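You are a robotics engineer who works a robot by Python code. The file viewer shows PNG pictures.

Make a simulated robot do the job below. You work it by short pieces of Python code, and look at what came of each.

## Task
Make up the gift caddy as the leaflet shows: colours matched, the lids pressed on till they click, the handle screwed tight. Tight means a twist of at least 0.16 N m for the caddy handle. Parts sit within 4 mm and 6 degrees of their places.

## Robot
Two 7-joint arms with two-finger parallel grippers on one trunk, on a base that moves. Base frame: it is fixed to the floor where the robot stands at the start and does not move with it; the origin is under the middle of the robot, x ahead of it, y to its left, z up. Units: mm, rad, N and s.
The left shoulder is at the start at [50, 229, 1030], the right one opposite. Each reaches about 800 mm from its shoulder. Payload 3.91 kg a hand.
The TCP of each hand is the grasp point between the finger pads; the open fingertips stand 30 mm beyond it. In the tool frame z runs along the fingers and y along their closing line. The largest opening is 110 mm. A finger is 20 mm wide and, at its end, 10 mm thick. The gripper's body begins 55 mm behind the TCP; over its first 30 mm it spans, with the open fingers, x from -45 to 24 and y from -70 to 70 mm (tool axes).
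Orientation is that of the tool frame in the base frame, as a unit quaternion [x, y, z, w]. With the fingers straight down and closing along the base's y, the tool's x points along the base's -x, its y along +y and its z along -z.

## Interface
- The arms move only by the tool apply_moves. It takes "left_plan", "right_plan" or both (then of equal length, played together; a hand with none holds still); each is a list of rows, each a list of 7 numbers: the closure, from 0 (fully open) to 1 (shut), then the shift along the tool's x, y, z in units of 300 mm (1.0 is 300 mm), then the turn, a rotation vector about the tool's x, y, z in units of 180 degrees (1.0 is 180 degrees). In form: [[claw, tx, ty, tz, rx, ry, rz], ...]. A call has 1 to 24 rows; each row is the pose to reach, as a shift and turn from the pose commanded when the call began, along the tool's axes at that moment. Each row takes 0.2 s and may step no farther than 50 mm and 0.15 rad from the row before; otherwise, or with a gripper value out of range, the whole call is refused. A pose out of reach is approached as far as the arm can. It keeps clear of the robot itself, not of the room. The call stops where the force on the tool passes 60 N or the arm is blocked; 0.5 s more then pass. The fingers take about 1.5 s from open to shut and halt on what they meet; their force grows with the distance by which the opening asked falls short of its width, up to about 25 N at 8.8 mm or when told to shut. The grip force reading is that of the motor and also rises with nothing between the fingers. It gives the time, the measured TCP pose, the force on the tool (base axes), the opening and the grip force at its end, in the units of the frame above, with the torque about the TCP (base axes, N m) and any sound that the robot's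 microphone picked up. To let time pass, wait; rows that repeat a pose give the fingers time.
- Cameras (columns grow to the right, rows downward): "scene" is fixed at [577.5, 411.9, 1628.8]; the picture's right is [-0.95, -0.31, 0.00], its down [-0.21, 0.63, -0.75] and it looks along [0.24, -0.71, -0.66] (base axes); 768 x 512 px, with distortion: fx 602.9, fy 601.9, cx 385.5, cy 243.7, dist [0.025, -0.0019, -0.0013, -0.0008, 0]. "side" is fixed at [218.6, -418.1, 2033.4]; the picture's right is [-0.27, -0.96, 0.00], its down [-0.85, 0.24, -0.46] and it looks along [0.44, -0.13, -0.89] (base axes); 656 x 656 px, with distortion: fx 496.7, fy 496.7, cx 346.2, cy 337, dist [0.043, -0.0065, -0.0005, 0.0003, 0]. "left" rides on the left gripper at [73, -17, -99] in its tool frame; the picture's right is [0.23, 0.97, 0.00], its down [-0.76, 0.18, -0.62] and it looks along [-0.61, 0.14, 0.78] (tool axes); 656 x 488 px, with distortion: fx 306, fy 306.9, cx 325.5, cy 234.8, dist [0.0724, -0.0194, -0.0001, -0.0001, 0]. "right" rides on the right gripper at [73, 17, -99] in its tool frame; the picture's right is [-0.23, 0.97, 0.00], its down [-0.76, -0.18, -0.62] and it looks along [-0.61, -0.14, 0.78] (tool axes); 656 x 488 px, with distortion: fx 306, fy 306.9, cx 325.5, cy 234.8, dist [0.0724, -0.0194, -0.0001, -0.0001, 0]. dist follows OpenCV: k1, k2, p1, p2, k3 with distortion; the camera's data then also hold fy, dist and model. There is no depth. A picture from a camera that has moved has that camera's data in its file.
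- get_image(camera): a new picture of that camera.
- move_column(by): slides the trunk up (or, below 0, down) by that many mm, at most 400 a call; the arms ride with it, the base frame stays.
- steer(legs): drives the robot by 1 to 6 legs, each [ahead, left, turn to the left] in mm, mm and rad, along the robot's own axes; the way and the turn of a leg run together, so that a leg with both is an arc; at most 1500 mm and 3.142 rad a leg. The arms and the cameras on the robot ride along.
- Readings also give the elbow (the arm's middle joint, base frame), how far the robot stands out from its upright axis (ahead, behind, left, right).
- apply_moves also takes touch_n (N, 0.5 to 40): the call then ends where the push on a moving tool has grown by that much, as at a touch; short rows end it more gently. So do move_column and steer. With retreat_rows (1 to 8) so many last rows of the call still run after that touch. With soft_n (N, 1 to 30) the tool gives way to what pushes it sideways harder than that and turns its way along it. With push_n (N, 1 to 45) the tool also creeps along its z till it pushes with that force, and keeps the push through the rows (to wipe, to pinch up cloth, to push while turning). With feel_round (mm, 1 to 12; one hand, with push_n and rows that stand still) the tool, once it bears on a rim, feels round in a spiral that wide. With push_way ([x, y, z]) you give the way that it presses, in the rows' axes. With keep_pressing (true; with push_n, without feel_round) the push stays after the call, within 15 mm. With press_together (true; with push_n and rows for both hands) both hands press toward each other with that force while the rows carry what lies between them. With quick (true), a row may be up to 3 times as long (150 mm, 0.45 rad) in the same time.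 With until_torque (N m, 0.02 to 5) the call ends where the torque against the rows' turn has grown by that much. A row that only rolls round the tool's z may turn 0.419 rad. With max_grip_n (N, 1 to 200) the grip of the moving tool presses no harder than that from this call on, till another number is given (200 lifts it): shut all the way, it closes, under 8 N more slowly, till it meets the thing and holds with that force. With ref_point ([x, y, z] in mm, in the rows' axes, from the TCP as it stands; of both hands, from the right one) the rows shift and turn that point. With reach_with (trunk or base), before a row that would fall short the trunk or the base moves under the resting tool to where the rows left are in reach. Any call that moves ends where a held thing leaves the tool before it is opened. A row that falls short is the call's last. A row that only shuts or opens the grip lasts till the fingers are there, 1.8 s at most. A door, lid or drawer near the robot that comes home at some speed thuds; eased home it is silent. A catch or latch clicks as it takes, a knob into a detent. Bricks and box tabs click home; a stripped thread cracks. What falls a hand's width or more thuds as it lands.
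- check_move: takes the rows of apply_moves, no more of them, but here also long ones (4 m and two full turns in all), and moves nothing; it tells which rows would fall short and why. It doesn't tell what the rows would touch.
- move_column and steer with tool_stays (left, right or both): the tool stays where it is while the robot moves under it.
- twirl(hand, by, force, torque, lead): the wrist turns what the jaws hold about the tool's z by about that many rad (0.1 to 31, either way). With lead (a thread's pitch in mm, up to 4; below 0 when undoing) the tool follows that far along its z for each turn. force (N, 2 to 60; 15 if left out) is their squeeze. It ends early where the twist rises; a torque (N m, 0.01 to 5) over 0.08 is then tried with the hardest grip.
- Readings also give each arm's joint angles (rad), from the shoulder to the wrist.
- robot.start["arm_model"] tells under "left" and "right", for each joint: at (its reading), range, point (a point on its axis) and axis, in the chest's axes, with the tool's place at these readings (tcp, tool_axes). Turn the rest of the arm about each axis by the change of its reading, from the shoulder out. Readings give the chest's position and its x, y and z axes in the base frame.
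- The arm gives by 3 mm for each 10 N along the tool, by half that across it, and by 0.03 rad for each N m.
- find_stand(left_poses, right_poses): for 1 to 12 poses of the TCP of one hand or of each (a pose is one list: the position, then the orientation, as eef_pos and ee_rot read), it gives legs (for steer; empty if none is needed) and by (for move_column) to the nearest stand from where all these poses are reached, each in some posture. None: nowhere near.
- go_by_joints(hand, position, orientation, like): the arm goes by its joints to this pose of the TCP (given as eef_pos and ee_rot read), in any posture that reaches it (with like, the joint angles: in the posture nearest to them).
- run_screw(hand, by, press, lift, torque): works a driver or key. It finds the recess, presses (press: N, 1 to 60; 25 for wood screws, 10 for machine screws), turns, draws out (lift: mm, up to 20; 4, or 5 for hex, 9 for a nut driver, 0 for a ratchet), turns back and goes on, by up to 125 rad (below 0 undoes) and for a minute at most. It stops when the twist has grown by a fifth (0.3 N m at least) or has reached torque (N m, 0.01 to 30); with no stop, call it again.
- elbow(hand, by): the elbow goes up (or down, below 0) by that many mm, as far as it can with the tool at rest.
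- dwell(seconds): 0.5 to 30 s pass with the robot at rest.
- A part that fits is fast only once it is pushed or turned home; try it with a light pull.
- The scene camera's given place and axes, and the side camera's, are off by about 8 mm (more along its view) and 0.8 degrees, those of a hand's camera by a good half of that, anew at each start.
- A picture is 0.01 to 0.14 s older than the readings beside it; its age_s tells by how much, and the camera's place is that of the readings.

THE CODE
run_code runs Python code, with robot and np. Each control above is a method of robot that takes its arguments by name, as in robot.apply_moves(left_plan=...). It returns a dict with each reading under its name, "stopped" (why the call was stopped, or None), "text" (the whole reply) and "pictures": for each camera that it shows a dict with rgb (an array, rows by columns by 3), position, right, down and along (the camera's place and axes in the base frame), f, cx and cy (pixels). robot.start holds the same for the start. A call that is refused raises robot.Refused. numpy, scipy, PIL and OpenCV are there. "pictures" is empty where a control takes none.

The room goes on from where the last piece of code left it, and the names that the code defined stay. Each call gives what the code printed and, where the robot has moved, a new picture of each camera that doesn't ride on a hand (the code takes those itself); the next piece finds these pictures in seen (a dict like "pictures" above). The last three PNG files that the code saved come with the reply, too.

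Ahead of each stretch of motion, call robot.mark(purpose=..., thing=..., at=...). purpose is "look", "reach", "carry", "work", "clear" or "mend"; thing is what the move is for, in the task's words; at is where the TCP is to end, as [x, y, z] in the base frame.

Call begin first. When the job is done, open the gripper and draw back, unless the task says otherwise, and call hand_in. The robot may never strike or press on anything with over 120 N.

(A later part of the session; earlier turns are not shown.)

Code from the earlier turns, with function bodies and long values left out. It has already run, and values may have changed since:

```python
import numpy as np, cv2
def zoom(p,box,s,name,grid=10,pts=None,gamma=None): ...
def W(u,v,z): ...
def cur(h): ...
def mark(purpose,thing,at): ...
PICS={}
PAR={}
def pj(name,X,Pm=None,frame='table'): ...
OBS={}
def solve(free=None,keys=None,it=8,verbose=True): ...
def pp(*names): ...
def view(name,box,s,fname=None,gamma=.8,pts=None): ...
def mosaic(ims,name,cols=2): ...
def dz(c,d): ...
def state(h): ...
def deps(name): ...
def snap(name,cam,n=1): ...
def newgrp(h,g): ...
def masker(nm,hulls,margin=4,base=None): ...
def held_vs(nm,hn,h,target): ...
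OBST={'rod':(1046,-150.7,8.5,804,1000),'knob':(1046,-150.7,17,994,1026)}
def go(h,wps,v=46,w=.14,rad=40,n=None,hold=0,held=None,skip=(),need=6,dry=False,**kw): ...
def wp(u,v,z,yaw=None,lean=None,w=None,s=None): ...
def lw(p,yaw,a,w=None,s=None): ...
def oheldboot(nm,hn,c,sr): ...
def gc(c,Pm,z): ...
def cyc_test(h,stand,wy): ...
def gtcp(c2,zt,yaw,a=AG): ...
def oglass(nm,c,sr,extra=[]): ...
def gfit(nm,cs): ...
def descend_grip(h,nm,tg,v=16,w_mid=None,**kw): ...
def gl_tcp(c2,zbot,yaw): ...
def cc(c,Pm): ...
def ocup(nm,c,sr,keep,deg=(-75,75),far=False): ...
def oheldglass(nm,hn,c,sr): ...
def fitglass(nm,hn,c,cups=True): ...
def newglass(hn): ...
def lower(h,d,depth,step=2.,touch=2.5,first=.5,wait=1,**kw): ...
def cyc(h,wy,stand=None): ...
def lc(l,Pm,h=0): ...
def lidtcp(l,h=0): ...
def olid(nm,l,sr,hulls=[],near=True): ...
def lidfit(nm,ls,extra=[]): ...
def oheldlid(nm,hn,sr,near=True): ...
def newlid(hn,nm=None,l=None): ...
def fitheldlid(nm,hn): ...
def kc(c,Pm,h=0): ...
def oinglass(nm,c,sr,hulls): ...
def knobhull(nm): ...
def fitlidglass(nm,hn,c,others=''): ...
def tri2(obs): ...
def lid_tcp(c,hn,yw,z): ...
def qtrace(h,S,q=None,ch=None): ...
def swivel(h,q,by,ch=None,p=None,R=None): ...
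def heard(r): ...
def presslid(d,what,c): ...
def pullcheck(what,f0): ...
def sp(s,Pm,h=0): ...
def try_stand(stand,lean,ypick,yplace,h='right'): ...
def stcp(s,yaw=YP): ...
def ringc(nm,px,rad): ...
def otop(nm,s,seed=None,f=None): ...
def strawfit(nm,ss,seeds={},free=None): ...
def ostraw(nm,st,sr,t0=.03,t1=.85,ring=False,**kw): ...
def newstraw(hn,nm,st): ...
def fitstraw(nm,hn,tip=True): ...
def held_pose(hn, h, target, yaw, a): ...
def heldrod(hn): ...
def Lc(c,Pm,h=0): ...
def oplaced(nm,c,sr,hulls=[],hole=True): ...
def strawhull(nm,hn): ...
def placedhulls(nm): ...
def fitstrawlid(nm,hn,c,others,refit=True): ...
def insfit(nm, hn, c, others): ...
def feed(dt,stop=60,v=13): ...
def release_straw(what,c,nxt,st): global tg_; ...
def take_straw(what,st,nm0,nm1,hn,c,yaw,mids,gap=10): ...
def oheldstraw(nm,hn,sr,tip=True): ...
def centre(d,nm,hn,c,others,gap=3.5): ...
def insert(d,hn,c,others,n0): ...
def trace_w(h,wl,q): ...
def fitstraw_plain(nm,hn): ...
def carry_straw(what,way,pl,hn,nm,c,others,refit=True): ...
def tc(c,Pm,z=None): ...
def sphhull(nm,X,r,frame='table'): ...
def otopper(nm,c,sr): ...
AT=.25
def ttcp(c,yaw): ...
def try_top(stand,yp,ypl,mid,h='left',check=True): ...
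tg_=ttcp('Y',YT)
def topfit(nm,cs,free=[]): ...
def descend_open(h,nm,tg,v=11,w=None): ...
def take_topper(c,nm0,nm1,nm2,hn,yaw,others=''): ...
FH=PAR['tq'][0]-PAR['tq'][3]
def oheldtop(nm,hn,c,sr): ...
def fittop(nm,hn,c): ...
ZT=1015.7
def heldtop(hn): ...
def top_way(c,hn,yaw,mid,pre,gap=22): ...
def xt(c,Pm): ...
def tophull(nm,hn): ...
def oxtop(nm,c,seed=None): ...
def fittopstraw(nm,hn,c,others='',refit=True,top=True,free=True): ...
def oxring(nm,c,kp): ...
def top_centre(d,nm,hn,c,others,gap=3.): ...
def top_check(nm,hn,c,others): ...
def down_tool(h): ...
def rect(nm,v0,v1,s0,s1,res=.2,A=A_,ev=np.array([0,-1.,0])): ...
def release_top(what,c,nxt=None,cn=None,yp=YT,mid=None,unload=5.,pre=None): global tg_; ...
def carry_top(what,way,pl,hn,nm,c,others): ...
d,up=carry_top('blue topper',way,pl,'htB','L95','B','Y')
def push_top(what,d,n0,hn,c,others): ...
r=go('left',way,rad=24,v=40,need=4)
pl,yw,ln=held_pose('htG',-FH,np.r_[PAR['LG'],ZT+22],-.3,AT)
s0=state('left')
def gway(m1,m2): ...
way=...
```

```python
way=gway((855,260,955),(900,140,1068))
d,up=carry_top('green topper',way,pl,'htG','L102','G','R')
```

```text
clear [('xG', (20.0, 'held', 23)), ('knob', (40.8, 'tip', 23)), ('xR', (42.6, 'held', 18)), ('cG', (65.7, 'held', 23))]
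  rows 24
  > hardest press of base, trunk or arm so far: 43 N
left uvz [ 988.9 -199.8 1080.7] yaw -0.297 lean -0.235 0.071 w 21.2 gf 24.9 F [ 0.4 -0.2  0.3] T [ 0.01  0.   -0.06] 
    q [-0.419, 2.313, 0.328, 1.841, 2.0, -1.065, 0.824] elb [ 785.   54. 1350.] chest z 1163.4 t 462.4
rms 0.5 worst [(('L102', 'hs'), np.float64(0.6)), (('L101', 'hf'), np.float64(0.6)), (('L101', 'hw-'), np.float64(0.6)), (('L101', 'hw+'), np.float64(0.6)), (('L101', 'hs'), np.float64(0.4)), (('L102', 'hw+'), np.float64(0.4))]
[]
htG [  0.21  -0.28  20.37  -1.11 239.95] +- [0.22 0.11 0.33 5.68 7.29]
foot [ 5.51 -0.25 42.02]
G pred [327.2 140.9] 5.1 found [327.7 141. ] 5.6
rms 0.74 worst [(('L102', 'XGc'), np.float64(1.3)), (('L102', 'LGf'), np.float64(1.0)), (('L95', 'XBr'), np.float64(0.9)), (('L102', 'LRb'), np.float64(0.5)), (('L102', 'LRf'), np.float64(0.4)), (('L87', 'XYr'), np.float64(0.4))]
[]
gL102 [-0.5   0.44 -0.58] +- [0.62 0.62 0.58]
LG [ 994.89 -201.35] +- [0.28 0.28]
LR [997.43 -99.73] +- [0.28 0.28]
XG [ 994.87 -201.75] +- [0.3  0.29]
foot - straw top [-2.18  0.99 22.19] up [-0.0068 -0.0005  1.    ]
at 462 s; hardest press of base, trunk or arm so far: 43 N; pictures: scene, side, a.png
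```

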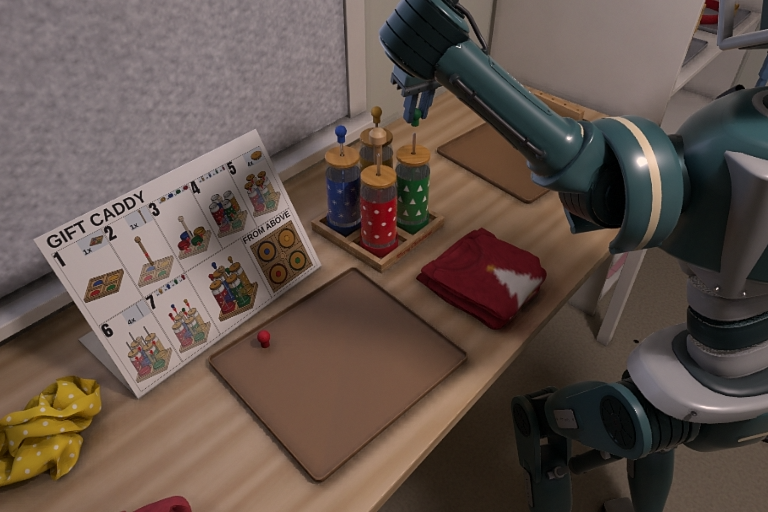

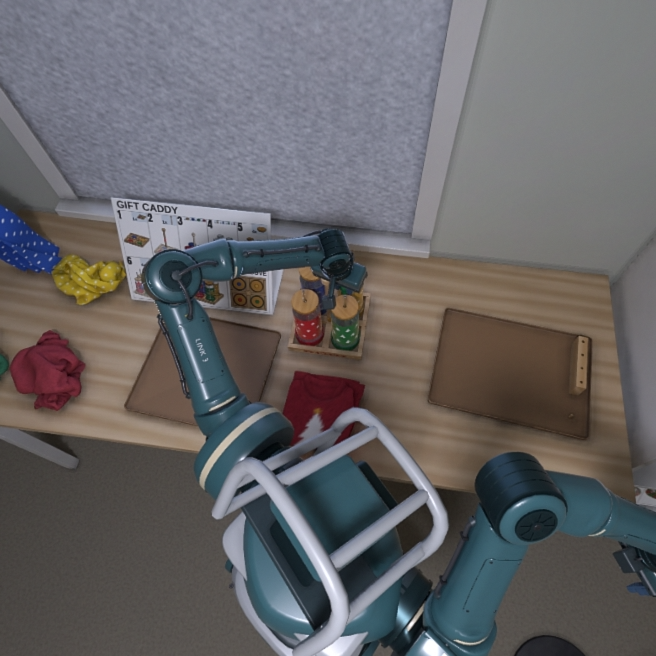

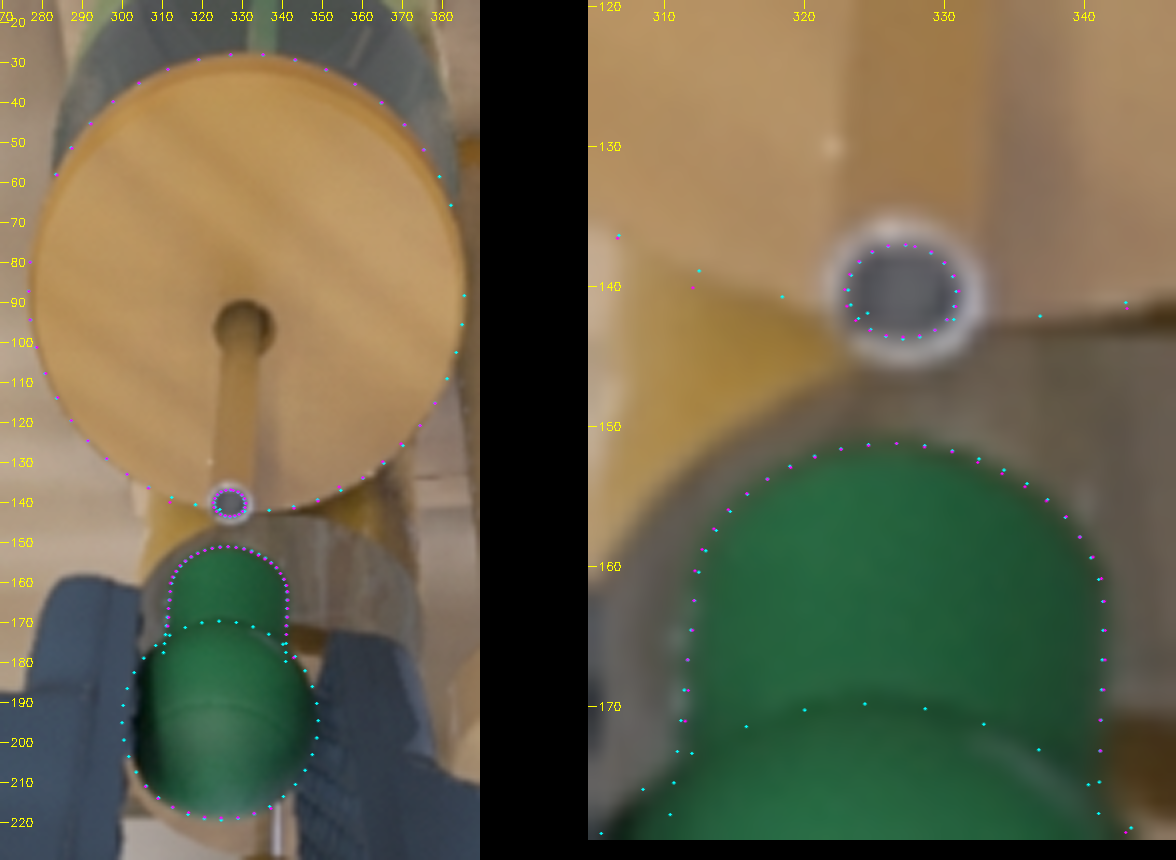

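```python
import inspect
print(d)
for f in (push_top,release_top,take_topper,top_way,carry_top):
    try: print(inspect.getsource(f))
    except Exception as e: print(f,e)
print(state() if callable(state) else state)
```

```text
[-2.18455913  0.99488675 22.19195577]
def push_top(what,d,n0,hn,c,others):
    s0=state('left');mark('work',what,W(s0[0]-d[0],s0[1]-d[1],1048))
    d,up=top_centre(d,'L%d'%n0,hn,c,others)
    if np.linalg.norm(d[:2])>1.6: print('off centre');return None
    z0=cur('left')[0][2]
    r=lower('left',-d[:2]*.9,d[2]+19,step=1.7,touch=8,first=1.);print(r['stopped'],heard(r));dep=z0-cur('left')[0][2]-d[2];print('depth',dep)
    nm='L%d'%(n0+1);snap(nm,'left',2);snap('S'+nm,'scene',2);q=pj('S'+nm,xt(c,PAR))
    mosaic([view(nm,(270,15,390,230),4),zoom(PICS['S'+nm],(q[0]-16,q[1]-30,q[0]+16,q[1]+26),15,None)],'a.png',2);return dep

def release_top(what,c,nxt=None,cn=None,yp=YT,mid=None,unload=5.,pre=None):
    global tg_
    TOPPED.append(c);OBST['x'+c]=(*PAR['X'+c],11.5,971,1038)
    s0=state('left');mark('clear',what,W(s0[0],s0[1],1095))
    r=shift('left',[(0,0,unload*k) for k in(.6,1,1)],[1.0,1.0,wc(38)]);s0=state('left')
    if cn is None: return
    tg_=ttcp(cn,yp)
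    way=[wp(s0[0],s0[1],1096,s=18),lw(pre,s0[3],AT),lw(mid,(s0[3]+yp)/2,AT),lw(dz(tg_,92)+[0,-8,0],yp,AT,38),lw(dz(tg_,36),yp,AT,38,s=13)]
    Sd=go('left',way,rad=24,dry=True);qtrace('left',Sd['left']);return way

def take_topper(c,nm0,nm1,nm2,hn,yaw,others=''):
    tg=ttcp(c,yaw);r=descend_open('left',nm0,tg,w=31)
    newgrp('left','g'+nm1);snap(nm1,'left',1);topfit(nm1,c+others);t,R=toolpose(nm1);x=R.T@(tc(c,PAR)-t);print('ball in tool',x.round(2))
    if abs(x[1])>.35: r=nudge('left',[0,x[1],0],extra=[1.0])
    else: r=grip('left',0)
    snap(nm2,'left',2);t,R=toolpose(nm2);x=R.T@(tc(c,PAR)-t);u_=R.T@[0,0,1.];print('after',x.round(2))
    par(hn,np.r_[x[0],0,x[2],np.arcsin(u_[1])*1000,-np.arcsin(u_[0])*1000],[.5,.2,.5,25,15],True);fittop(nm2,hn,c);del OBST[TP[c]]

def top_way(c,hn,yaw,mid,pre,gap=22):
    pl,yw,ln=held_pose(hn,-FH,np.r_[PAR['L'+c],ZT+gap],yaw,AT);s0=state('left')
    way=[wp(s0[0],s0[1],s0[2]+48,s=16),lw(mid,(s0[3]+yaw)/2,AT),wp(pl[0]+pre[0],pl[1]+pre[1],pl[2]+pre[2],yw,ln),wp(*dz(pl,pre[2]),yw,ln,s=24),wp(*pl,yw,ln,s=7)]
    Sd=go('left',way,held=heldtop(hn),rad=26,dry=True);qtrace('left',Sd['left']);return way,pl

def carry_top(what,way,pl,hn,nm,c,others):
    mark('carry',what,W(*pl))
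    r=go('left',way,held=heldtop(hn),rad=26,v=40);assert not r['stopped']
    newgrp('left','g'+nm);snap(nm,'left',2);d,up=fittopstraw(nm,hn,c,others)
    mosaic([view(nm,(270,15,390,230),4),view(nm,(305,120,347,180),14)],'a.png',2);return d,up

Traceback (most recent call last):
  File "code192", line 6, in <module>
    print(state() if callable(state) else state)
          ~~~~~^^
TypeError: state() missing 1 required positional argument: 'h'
at 462 s; hardest press of base, trunk or arm so far: 43 N; pictures: none, as the robot has not moved
```

```python
dep=push_top('green topper',d,103,'htG','G','R')
```

```text
> hardest press of base, trunk or arm so far: 43 N
left uvz [ 991.6 -200.9 1061.9] yaw -0.299 lean -0.237 0.073 w 21.2 gf 25.0 F [0.1 0.2 0.1] T [-0.03 -0.01  0.02] 
    q [-0.459, 2.313, 0.319, 1.85, 1.97, -1.019, 0.843] elb [ 793.   48. 1347.] chest z 1163.4 t 463.5
[]
gL102 [-0.39  0.43 -0.76] +- [0.13 0.07 0.15]
LG [ 994.93 -201.32] +- [0.1 0.1]
LR [997.46 -99.85] +- [0.1  0.12]
XG [ 994.87 -201.75] +- [0.3  0.29]
foot - straw top [ 0.11 -0.    3.04] up [-0.0075  0.0001  1.    ]
STOPPED: stopped in row 14 (left hand): the force on the tool changed by as much as was asked; the commanded pose now l
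  > hardest press of base, trunk or arm so far: 43 N
left uvz [ 990.8 -199.8 1045.8] yaw -0.299 lean -0.237 0.073 w 21.2 gf 25.2 F [-0.1 -0.6  2.5] T [ 0.01 -0.05  0.02] 
    q [-0.487, 2.309, 0.311, 1.861, 1.943, -0.983, 0.862] elb [ 796.   47. 1344.] chest z 1163.4 t 466.7
stopped in row 14 (left hand): the force on the tool changed by as much as was asked; the commanded pose now lies on the row's line, as far along as the tool got []
depth 13.064564858063932
at 467 s; hardest press of base, trunk or arm so far: 43 N; pictures: scene, side, a.png
```

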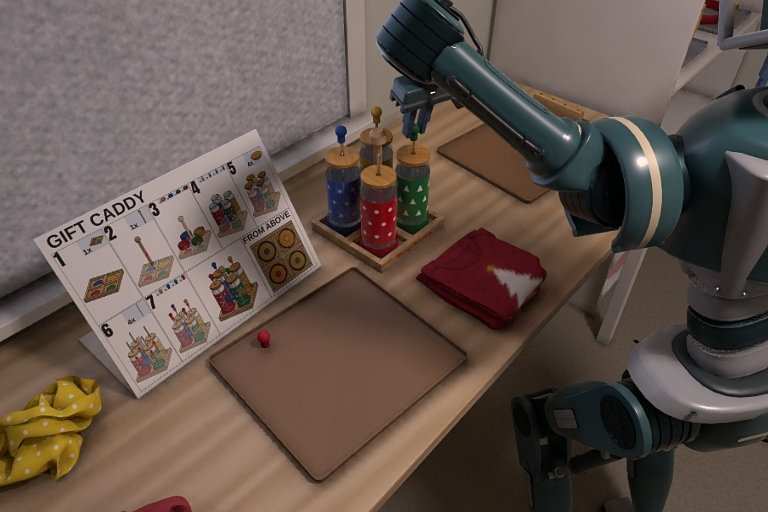

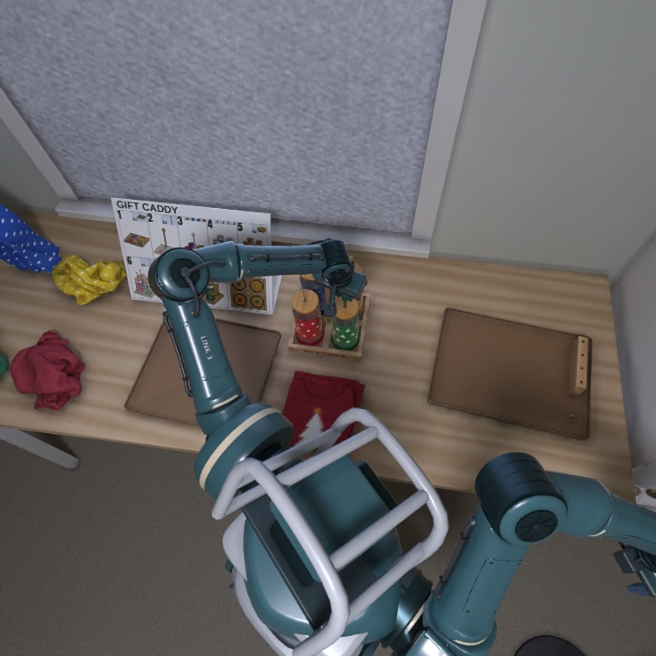

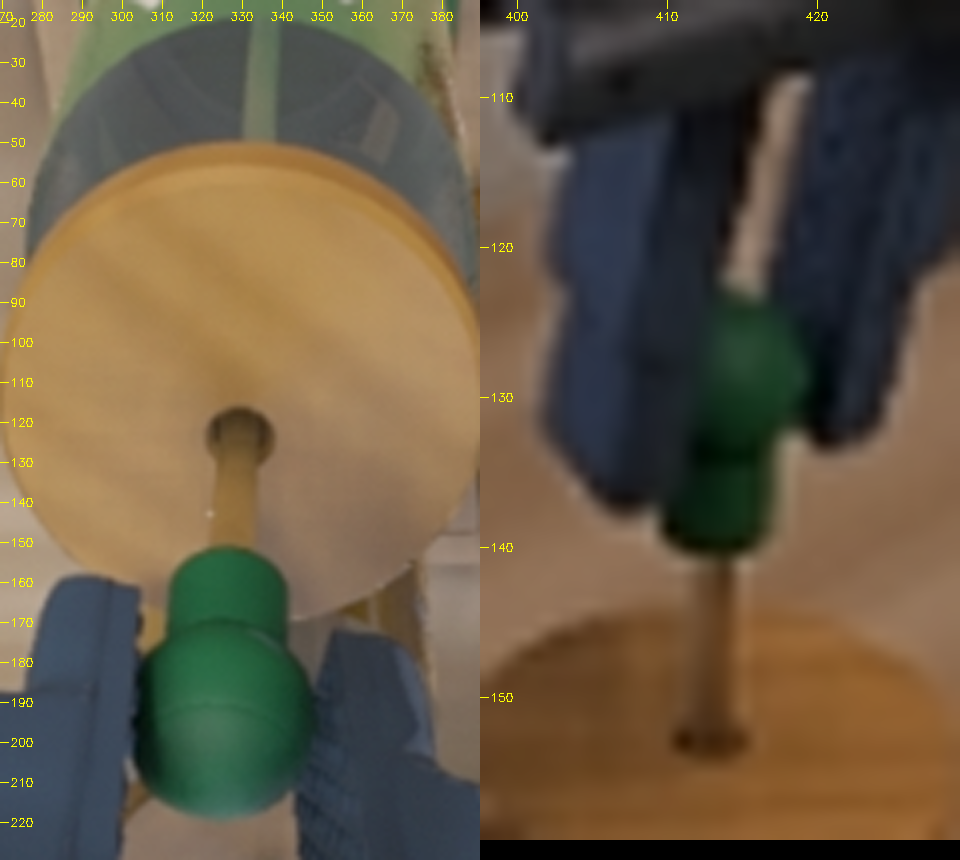

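```python
yp=.5
way=release_top('green topper','G','red topper','R',yp,mid=(930,140,1055),unload=1.5,pre=(940,-70,1096))
print(tg_);print(way)
print(OBST)
```

```text
> hardest press of base, trunk or arm so far: 43 N
left uvz [ 991.9 -200.2 1048.6] yaw -0.297 lean -0.237 0.069 w 37.9 gf 0.1 F [-0.4  0.5  0.6] T [0.01 0.04 0.01] 
    q [-0.485, 2.309, 0.311, 1.861, 1.944, -0.988, 0.862] elb [ 794.   48. 1342.] chest z 1163.4 t 467.6
  clear [('xG', (6.7, 'tip', 1)), ('tr', (16.8, 'tip', 20)), ('knob', (23.1, 'tip', 0)), ('rod', (40.5, 'tip', 0))]
  rows 21
  qmin [-0.46  1.93 -1.49  1.54  1.71 -1.34  0.47] qmax [ 0.84  2.31  0.33  2.09  2.01 -0.69  0.84] elb [ 692.  207. 1230.]
[971.28949059 224.45644709 826.22340222]
[{'p': (np.float64(991.1164436194285), np.float64(-199.898766847562), 1096), 'yaw': None, 'lean': None, 'w': None, 's': 18}, {'p': (940, -70, 1096), 'yaw': np.float64(-0.29830432454223077), 'lean': (np.float64(-0.23895905545017848), np.float64(0.07347496048558667)), 'w': None, 's': None}, {'p': (930, 140, 1055), 'yaw': np.float64(0.10084783772888462), 'lean': (np.float64(-0.24872979128302972), np.float64(-0.02516924568397854)), 'w': None, 's': None}, {'p': (np.float64(971.2894905889573), np.float64(216.45644709223805), np.float64(918.2234022187865)), 'yaw': 0.5, 'lean': (np.float64(-0.2193956404725932), np.float64(-0.11985638465105072)), 'w': 38, 's': None}, {'p': (np.float64(971.2894905889573), np.float64(224.45644709223805), np.float64(862.2234022187865)), 'yaw': 0.5, 'lean': (np.float64(-0.2193956404725932), np.float64(-0.11985638465105072)), 'w': 38, 's': 13}]
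{'rod': (1046, -150.7, 8.5, 804, 1000), 'knob': (1046, -150.7, 17, 994, 1026), 'cB': (np.float64(1094.9933993763364), np.float64(-101.85951257715031), 36, 795, 972), 'cG': (np.float64(995.6909596695441), np.float64(-200.70568808231843), 36, 795, 972), 'cY': (np.float64(1095.8489670982365), np.float64(-201.15261352639936), 36, 795, 972), 'cR': (np.float64(998.3974363941142), np.float64(-100.35714205429746), 36, 795, 972), 'tr': (np.float64(976.0660733974142), np.float64(227.06590617344312), 11.5, 783, 816.5), 'xB': (np.float64(1096.9525173961651), np.float64(-101.28122326997601), 11.5, 971, 1038), 'xY': (np.float64(1094.9690721360232), np.float64(-202.13528509479133), 11.5, 971, 1038), 'xR': (np.float64(997.0943652486985), np.float64(-99.5202355975631), 4, 971, 1018), 'xG': (np.float64(994.8729212059409), np.float64(-201.74516662644402), 11.5, 971, 1038)}
at 468 s; hardest press of base, trunk or arm so far: 43 N; pictures: scene, side
```

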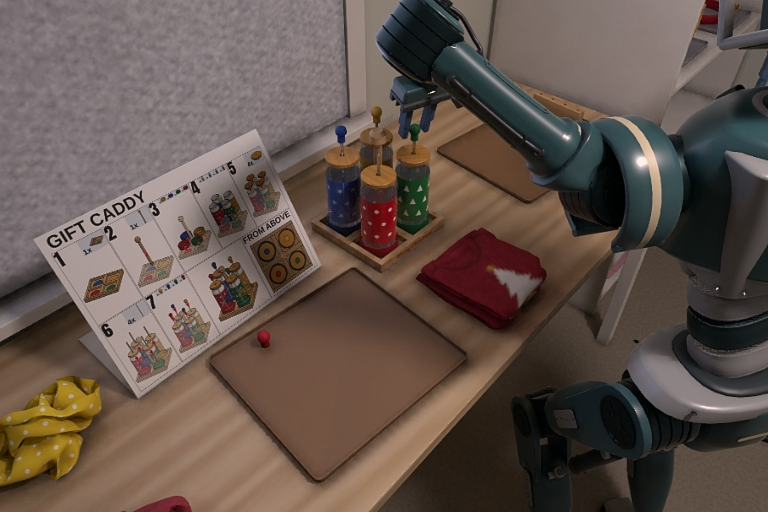

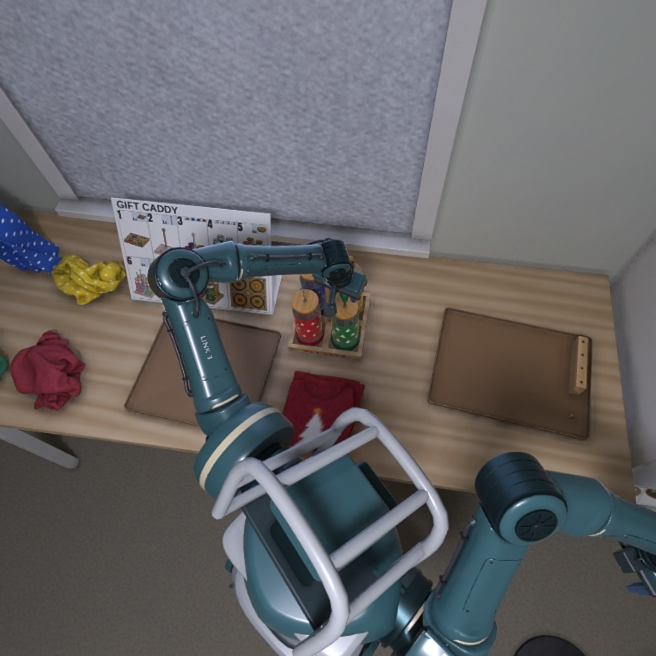

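```python
mark('reach','red topper',W(*tg_)); r=go('left',way,rad=24,v=40,need=4)
assert not r['stopped']
newgrp('left','gL105');snap('L105','left',1);topfit('L105','R')
q=pj('L105',tc('R',PAR));print(q)
mosaic([view('L105',(200,0,460,260),2),view('L105',(int(q[0])-30,int(q[1])-35,int(q[0])+30,int(q[1])+25),9)],'a.png',2)
```

```text
clear [('xG', (6.7, 'tip', 1)), ('tr', (16.8, 'tip', 21)), ('knob', (23.1, 'tip', 0)), ('rod', (40.5, 'tip', 0))]
  rows 22
  > hardest press of base, trunk or arm so far: 43 N
left uvz [971.6 225.4 863.5] yaw 0.496 lean -0.216 -0.120 w 37.9 gf 0.1 F [-0.6  0.4  0.3] T [0.01 0.   0.04] 
    q [0.675, 1.93, -1.454, 1.545, 1.742, -0.675, 0.744] elb [ 697.  205. 1235.] chest z 1163.8 t 472.5
rms 0.41 worst [(('L105', 'TRs'), np.float64(0.5)), (('L105', 'TRw+'), np.float64(0.4)), (('L105', 'TRf'), np.float64(0.3))]
[]
gL105 [-0.42 -1.06  0.51] +- [0.62 0.6  0.73]
[327.44290165 145.10025317]
at 472 s; hardest press of base, trunk or arm so far: 43 N; pictures: scene, side, a.png
```

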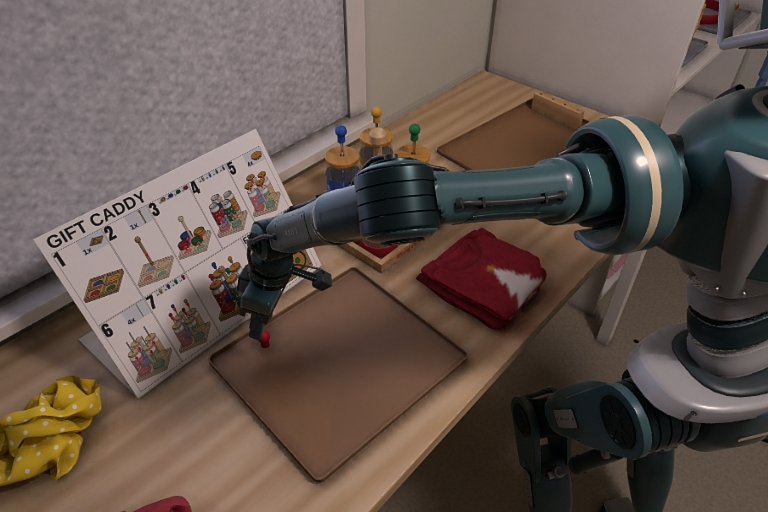

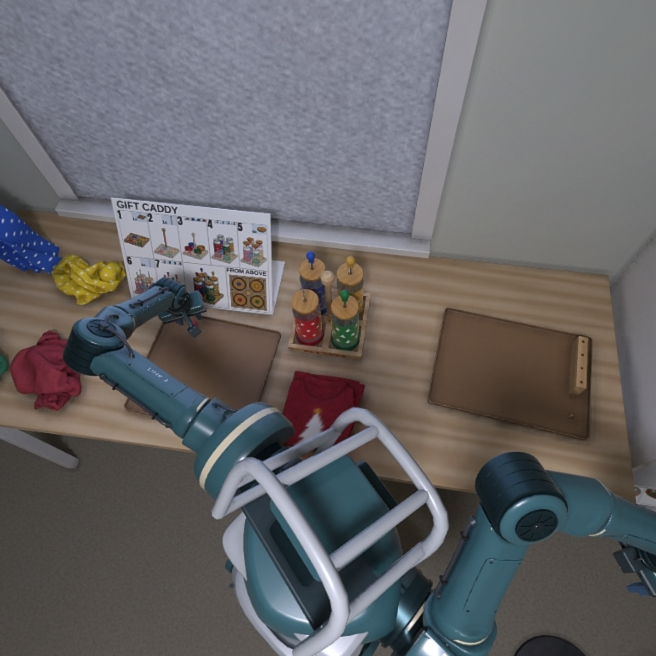

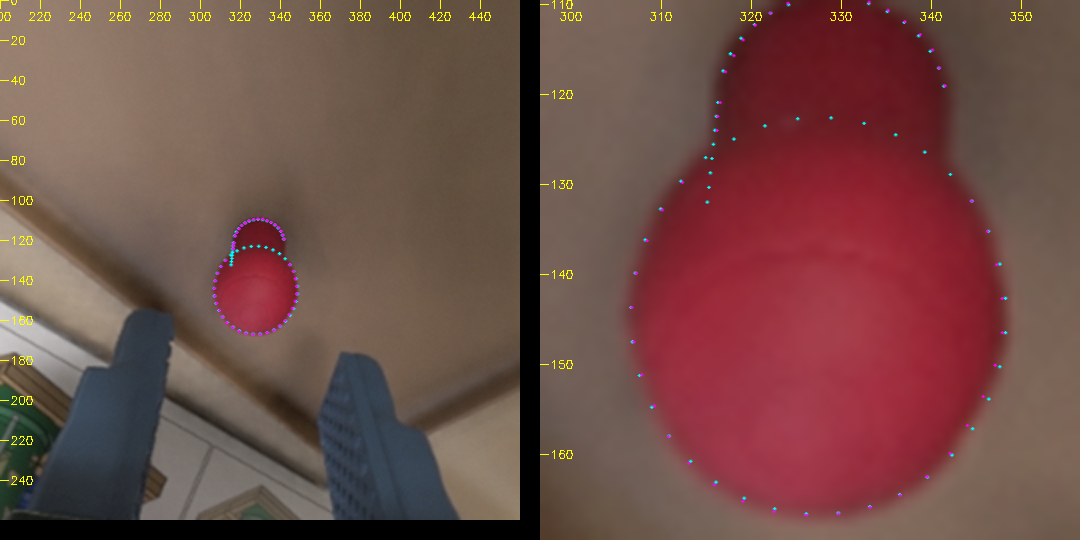

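```python
take_topper('R','L105','L106','L107','htR',yp)
print(PAR['htR'])
way,pl=top_way('R','htR',-.4,(920,170,1065),(-45,90,8))
print(pl)
mosaic([view('L107',(270,100,390,230),6)],'a.png',1)
```

```text
> hardest press of base, trunk or arm so far: 43 N
left uvz [972.4 224.5 826.4] yaw 0.496 lean -0.216 -0.120 w 31.3 gf 0.0 F [ 1.1  0.2 -0.4] T [-0.02  0.02 -0.01] 
    q [0.653, 1.845, -1.515, 1.482, 1.735, -0.593, 0.756] elb [ 714.  200. 1216.] chest z 1163.8 t 473.9
rms 0.47 worst [(('L106', 'TRs'), np.float64(0.8)), (('L106', 'TRf'), np.float64(0.4)), (('L106', 'TRw-'), np.float64(0.3)), (('L106', 'TRw+'), np.float64(0.3))]
[]
gL106 [-0.43 -0.21 -0.51] +- [0.6  0.59 0.64]
ball in tool [-0.37 -0.42 21.08]
  > hardest press of base, trunk or arm so far: 43 N
left uvz [972.1 225.3 825. ] yaw 0.496 lean -0.216 -0.120 w 21.0 gf 25.1 F [ 1.1 -0.5  0. ] T [-0.01 -0.03  0.01] 
    q [0.653, 1.843, -1.513, 1.482, 1.733, -0.593, 0.759] elb [ 714.  200. 1216.] chest z 1163.8 t 474.6
after [-0.09 -0.89 20.88]
rms 0.43 worst [(('L107', 'hs'), np.float64(0.6)), (('L107', 'hw-'), np.float64(0.5)), (('L107', 'hw+'), np.float64(0.4)), (('L107', 'hf'), np.float64(0.2))]
[]
htR [ -0.11  -0.06  20.44  -7.77 257.1 ] +- [0.24 0.14 0.36 7.47 8.68]
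foot [ 5.56  0.11 41.99]
[ -0.10730842  -0.06397338  20.43525793  -7.77360836 257.09947421]
  clear [('xR', (19.9, 'held', 19)), ('knob', (45.3, 'tip', 19)), ('leaflet', (59.3, 'tip', 0)), ('cR', (65.7, 'held', 19))]
  rows 20
  qmin [-0.04  1.87 -1.5   1.5   1.74 -1.33  0.25] qmax [ 0.82  2.35  0.1   2.02  1.97 -0.61  0.72] elb [ 756.  153. 1275.]
[ 992.6594398   -97.58415311 1079.72278469]
at 475 s; hardest press of base, trunk or arm so far: 43 N; pictures: scene, side, a.png
```

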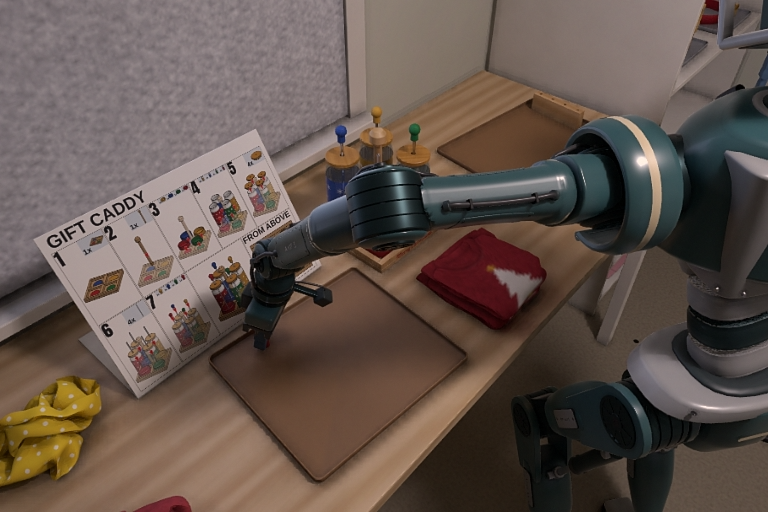

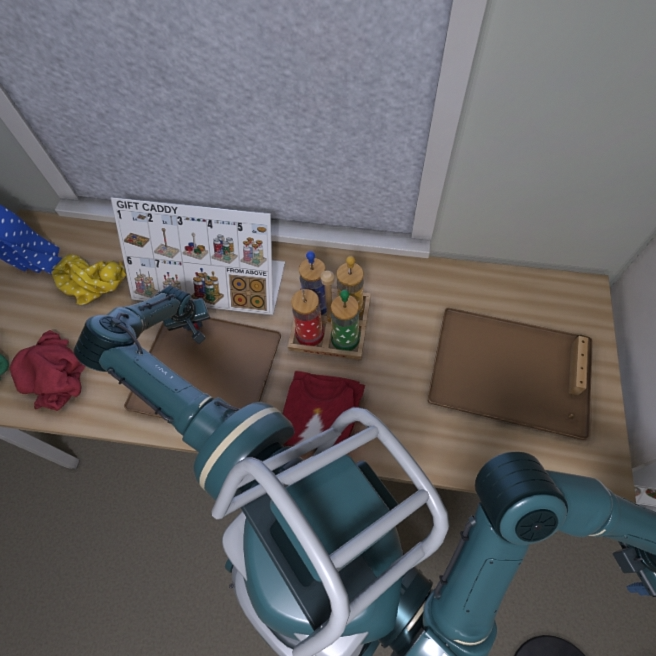

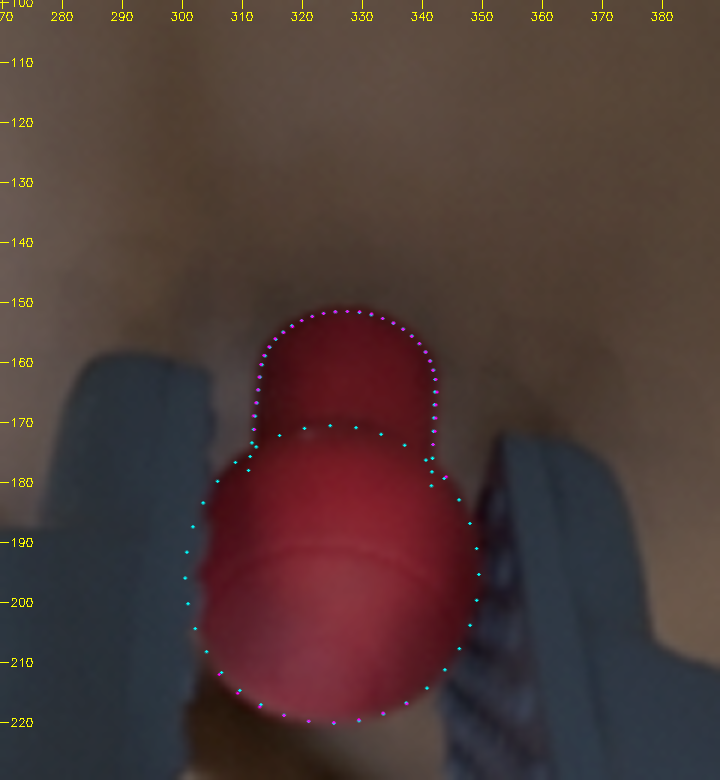

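```python
d,up=carry_top('red topper',way,pl,'htR','L108','R','B')
print(d,up)
```

```text
clear [('xR', (19.9, 'held', 19)), ('knob', (45.3, 'tip', 19)), ('leaflet', (59.3, 'tip', 0)), ('cR', (65.7, 'held', 19))]
  rows 20
  > hardest press of base, trunk or arm so far: 43 N
left uvz [ 993.4  -97.2 1077.5] yaw -0.404 lean -0.229 0.106 w 21.0 gf 24.7 F [-0.   0.8 -0.6] T [0.04 0.02 0.  ] 
    q [-0.037, 1.955, 0.079, 1.894, 1.822, -1.264, 0.552] elb [ 757.  150. 1278.] chest z 1163.3 t 479.1
rms 0.67 worst [(('L108', 'hs'), np.float64(1.1)), (('L108', 'hw+'), np.float64(1.0)), (('L107', 'hs'), np.float64(0.6)), (('L108', 'hw-'), np.float64(0.5)), (('L107', 'hw-'), np.float64(0.5)), (('L107', 'hf'), np.float64(0.4))]
[]
htR [ -0.13  -0.16  20.6  -12.79 260.73] +- [0.23 0.12 0.34 6.45 7.9 ]
foot [ 5.62  0.12 42.14]
R pred [329.2 140.9] 5.2 found [328.9 143.8] 7.0
rms 0.56 worst [(('L95', 'XBr'), np.float64(0.9)), (('L103', 'LRf'), np.float64(0.9)), (('L88', 'LBf'), np.float64(0.8)), (('L108', 'LRf'), np.float64(0.7)), (('L96', 'LBb'), np.float64(0.5)), (('L103', 'LRb'), np.float64(0.5))]
[]
gL108 [-0.38  0.09 -1.1 ] +- [0.58 0.57 0.61]
LR [997.46 -99.85] +- [0.04 0.04]
LB [1096.1  -100.99] +- [0.04 0.03]
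XR [998.7  -99.85] +- [0.33 0.29]
foot - straw top [-2.16  0.57 19.1 ] up [ 0.0051 -0.0088  0.9999]
[-2.159635    0.56561644 19.09761117] [ 0.00510244 -0.00876402  0.99994858]
at 479 s; hardest press of base, trunk or arm so far: 43 N; pictures: scene, side, a.png
```

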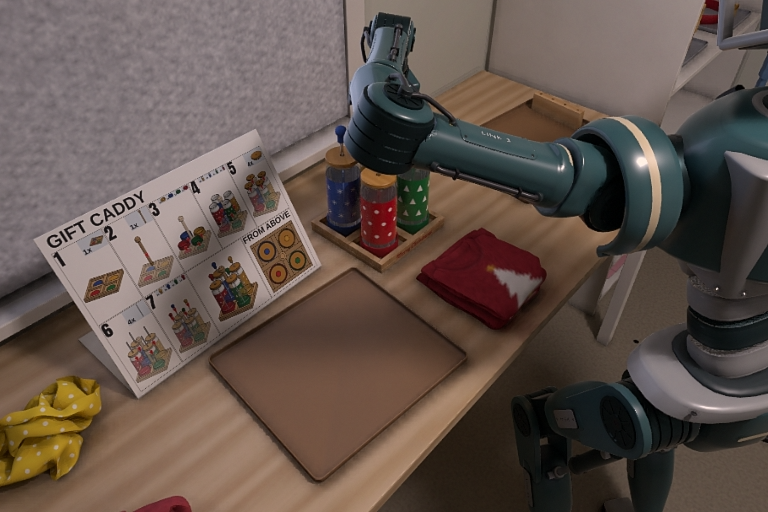

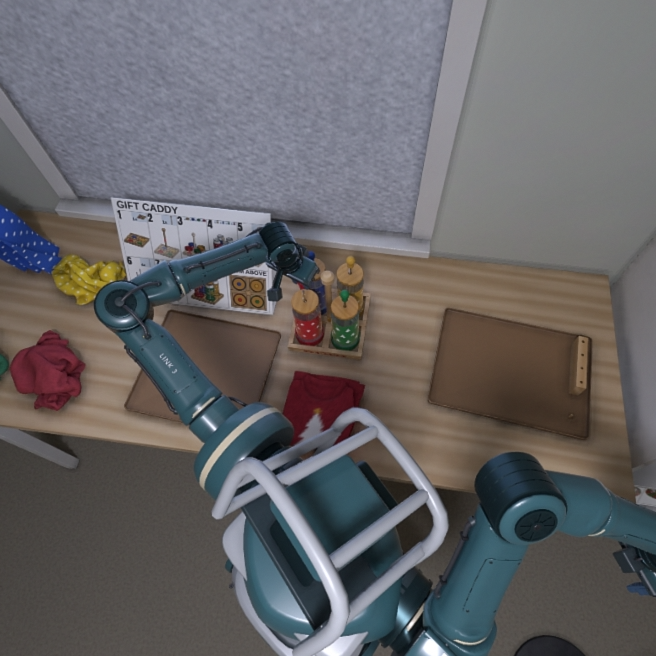

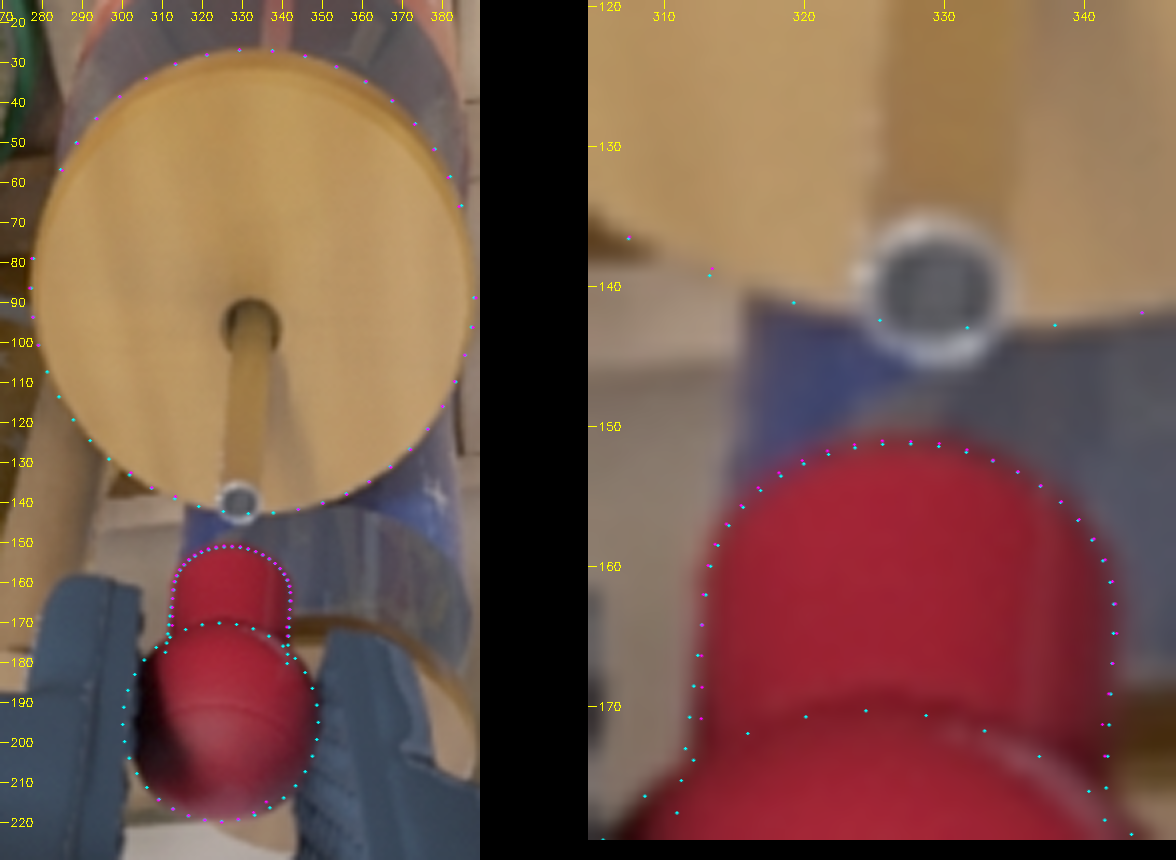

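```python
nm='L108';c='R';hn='htR'
cc0=np.array([329.2,140.3])
OBS[(nm,'XRc')]=(deps(nm)+['XR','lz','sh'],lambda Pm:(pj('L108',xt('R',Pm),Pm)-cc0)/.5)
OBS.pop((nm,'XRr'),None)
fr=['pose_'+nm,PICS[nm]['grp'],'LR','LB']
solve(free=fr+['XR'],verbose=False)
for it in range(2): oxring(nm,c,masker(nm,[tophull(nm,hn)],1.5));solve(free=fr+['XR'],verbose=it==1)
pp('XR','xr');print(pj(nm,xt('R',PAR)))
d,up=held_vs(nm,hn,-FH,xt(c,PAR));print(d,up)
mosaic([view(nm,(305,120,347,180),14)],'a.png',1)
```

```text
rms 0.53 worst [(('L103', 'LRf'), np.float64(0.9)), (('L88', 'LBf'), np.float64(0.8)), (('L108', 'LRf'), np.float64(0.7)), (('L103', 'LRb'), np.float64(0.5)), (('L96', 'LBb'), np.float64(0.5)), (('L108', 'LRb'), np.float64(0.5))]
XR [996.66 -99.26] +- [0.15 0.13]
xr [2.12] +- [0.03]
[329.37638615 140.19192476]
[-0.11688816 -0.01932847 19.13300699] [ 0.005194   -0.00878881  0.99994789]
at 479 s; hardest press of base, trunk or arm so far: 43 N; pictures: a.png
```

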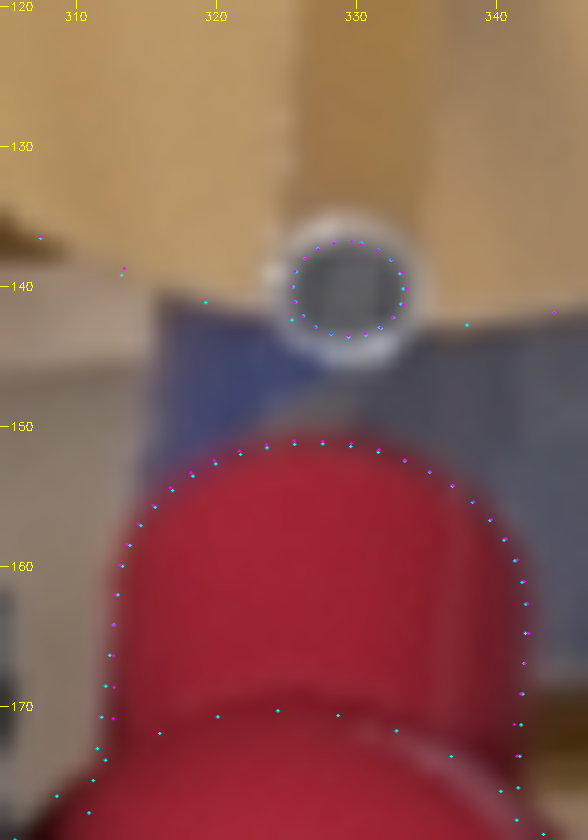

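```python
dep=push_top('red topper',d,109,'htR','R','B')
```

```text
> hardest press of base, trunk or arm so far: 43 N
left uvz [ 992.3  -96.3 1062.5] yaw -0.404 lean -0.229 0.106 w 21.0 gf 24.8 F [ 0.8  0.  -0.1] T [-0.03 -0.03 -0.01] 
    q [-0.051, 1.937, 0.059, 1.909, 1.791, -1.236, 0.564] elb [ 759.  154. 1275.] chest z 1163.3 t 480.2
[]
gL108 [-0.38  0.08 -1.06] +- [0.13 0.06 0.21]
LR [997.46 -99.85] +- [0.04 0.04]
LB [1096.1  -100.99] +- [0.04 0.03]
XR [996.66 -99.26] +- [0.15 0.13]
foot - straw top [ 0.01 -0.05  3.93] up [ 0.0047 -0.0071  1.    ]
STOPPED: stopped in row 14 (left hand): the force on the tool changed by as much as was asked; the commanded pose now l
  > hardest press of base, trunk or arm so far: 43 N
left uvz [ 993.7  -99.4 1045.5] yaw -0.402 lean -0.237 0.107 w 21.0 gf 24.7 F [-0.  -0.4  2. ] T [ 0.02 -0.    0.  ] 
    q [-0.072, 1.916, 0.042, 1.927, 1.749, -1.199, 0.583] elb [ 759.  153. 1267.] chest z 1163.2 t 483.8
stopped in row 14 (left hand): the force on the tool changed by as much as was asked; the commanded pose now lies on the row's line, as far along as the tool got []
depth 13.07071303926648
at 484 s; hardest press of base, trunk or arm so far: 43 N; pictures: scene, side, a.png
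```

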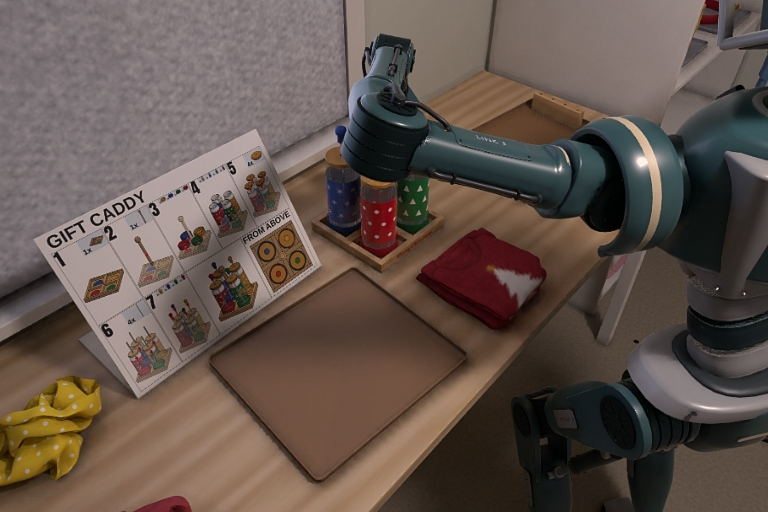

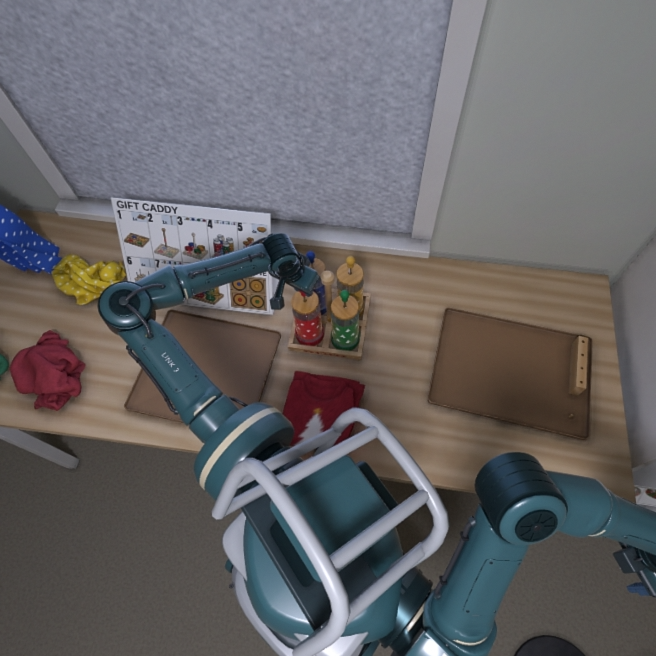

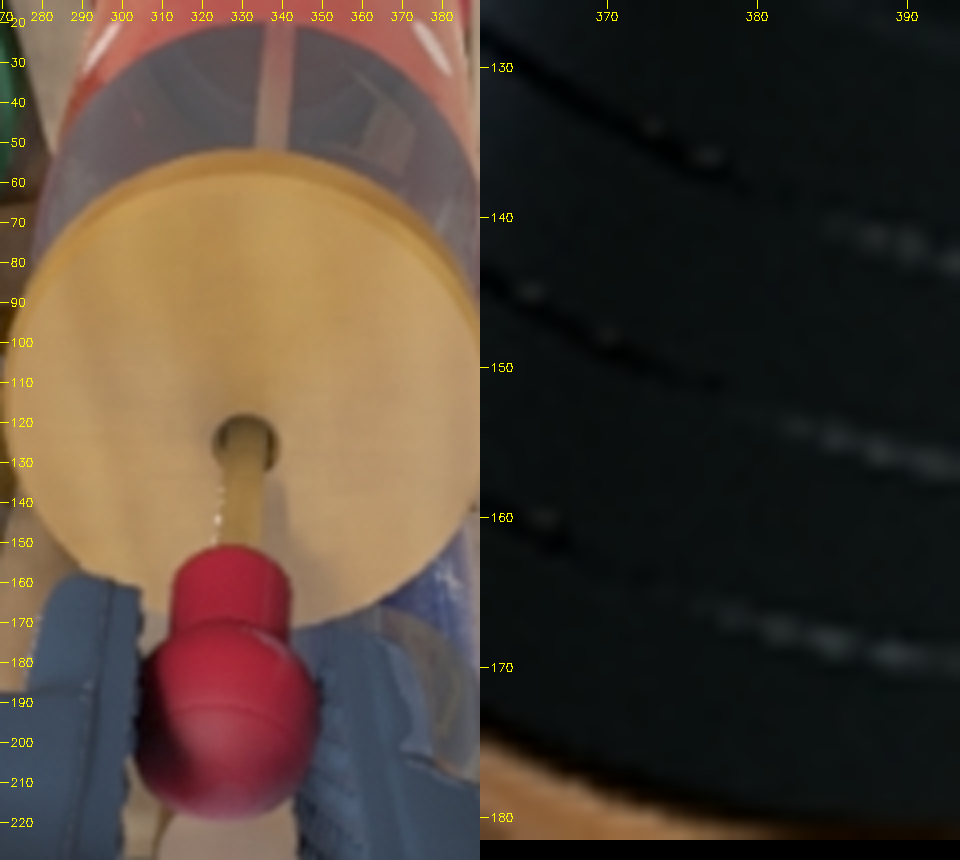

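```python
s0=state('left');OBST['xR']=(*PAR['XR'],11.5,971,1038)
for end,yw in (((880,110,1075),-.4),((860,220,1040),-.3),((820,260,1020),-.1)):
    way=[wp(s0[0],s0[1],1096,w=38,s=18),lw((930,10,1096),-.4,AT,70),lw(end,yw,AT,90)]
    Sd=go('left',way,rad=24,dry=True);qtrace('left',Sd['left'])
    print(end,'tcp px',pj('SL110',np.array(end,float)).round())
```

```text
  clear [('xR', (-11.0, 'tip', 0)), ('knob', (35.6, 'tip', 0)), ('cR', (45.8, 'tip', 0)), ('rod', (50.1, 'tip', 0))]
  rows 11
  qmin [-0.07  1.88 -1.09  1.89  1.77 -1.42 -0.05] qmax [ 1.04  2.39  0.08  2.08  1.96 -1.22  0.57] elb [ 549.  215. 1279.]
(880, 110, 1075) tcp px [342. 210.]
  clear [('xR', (-11.0, 'tip', 0)), ('knob', (35.6, 'tip', 0)), ('cR', (46.1, 'tip', 0)), ('rod', (50.2, 'tip', 0))]
  rows 13
  qmin [-0.07  1.9  -1.36  1.87  1.78 -1.4  -0.32] qmax [ 1.14  2.47  0.09  2.06  1.96 -1.18  0.57] elb [ 518.  216. 1264.]
(860, 220, 1040) tcp px [299. 271.]
  clear [('xR', (-11.0, 'tip', 0)), ('knob', (35.6, 'tip', 0)), ('cR', (46.2, 'tip', 0)), ('rod', (50.3, 'tip', 0))]
  rows 14
  qmin [-0.07  1.9  -1.46  1.87  1.78 -1.39 -0.2 ] qmax [ 1.36  2.57  0.09  2.09  1.93 -1.12  0.57] elb [ 477.  218. 1218.]
(820, 260, 1020) tcp px [298. 310.]
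at 484 s; hardest press of base, trunk or arm so far: 43 N; pictures: scene, side
```

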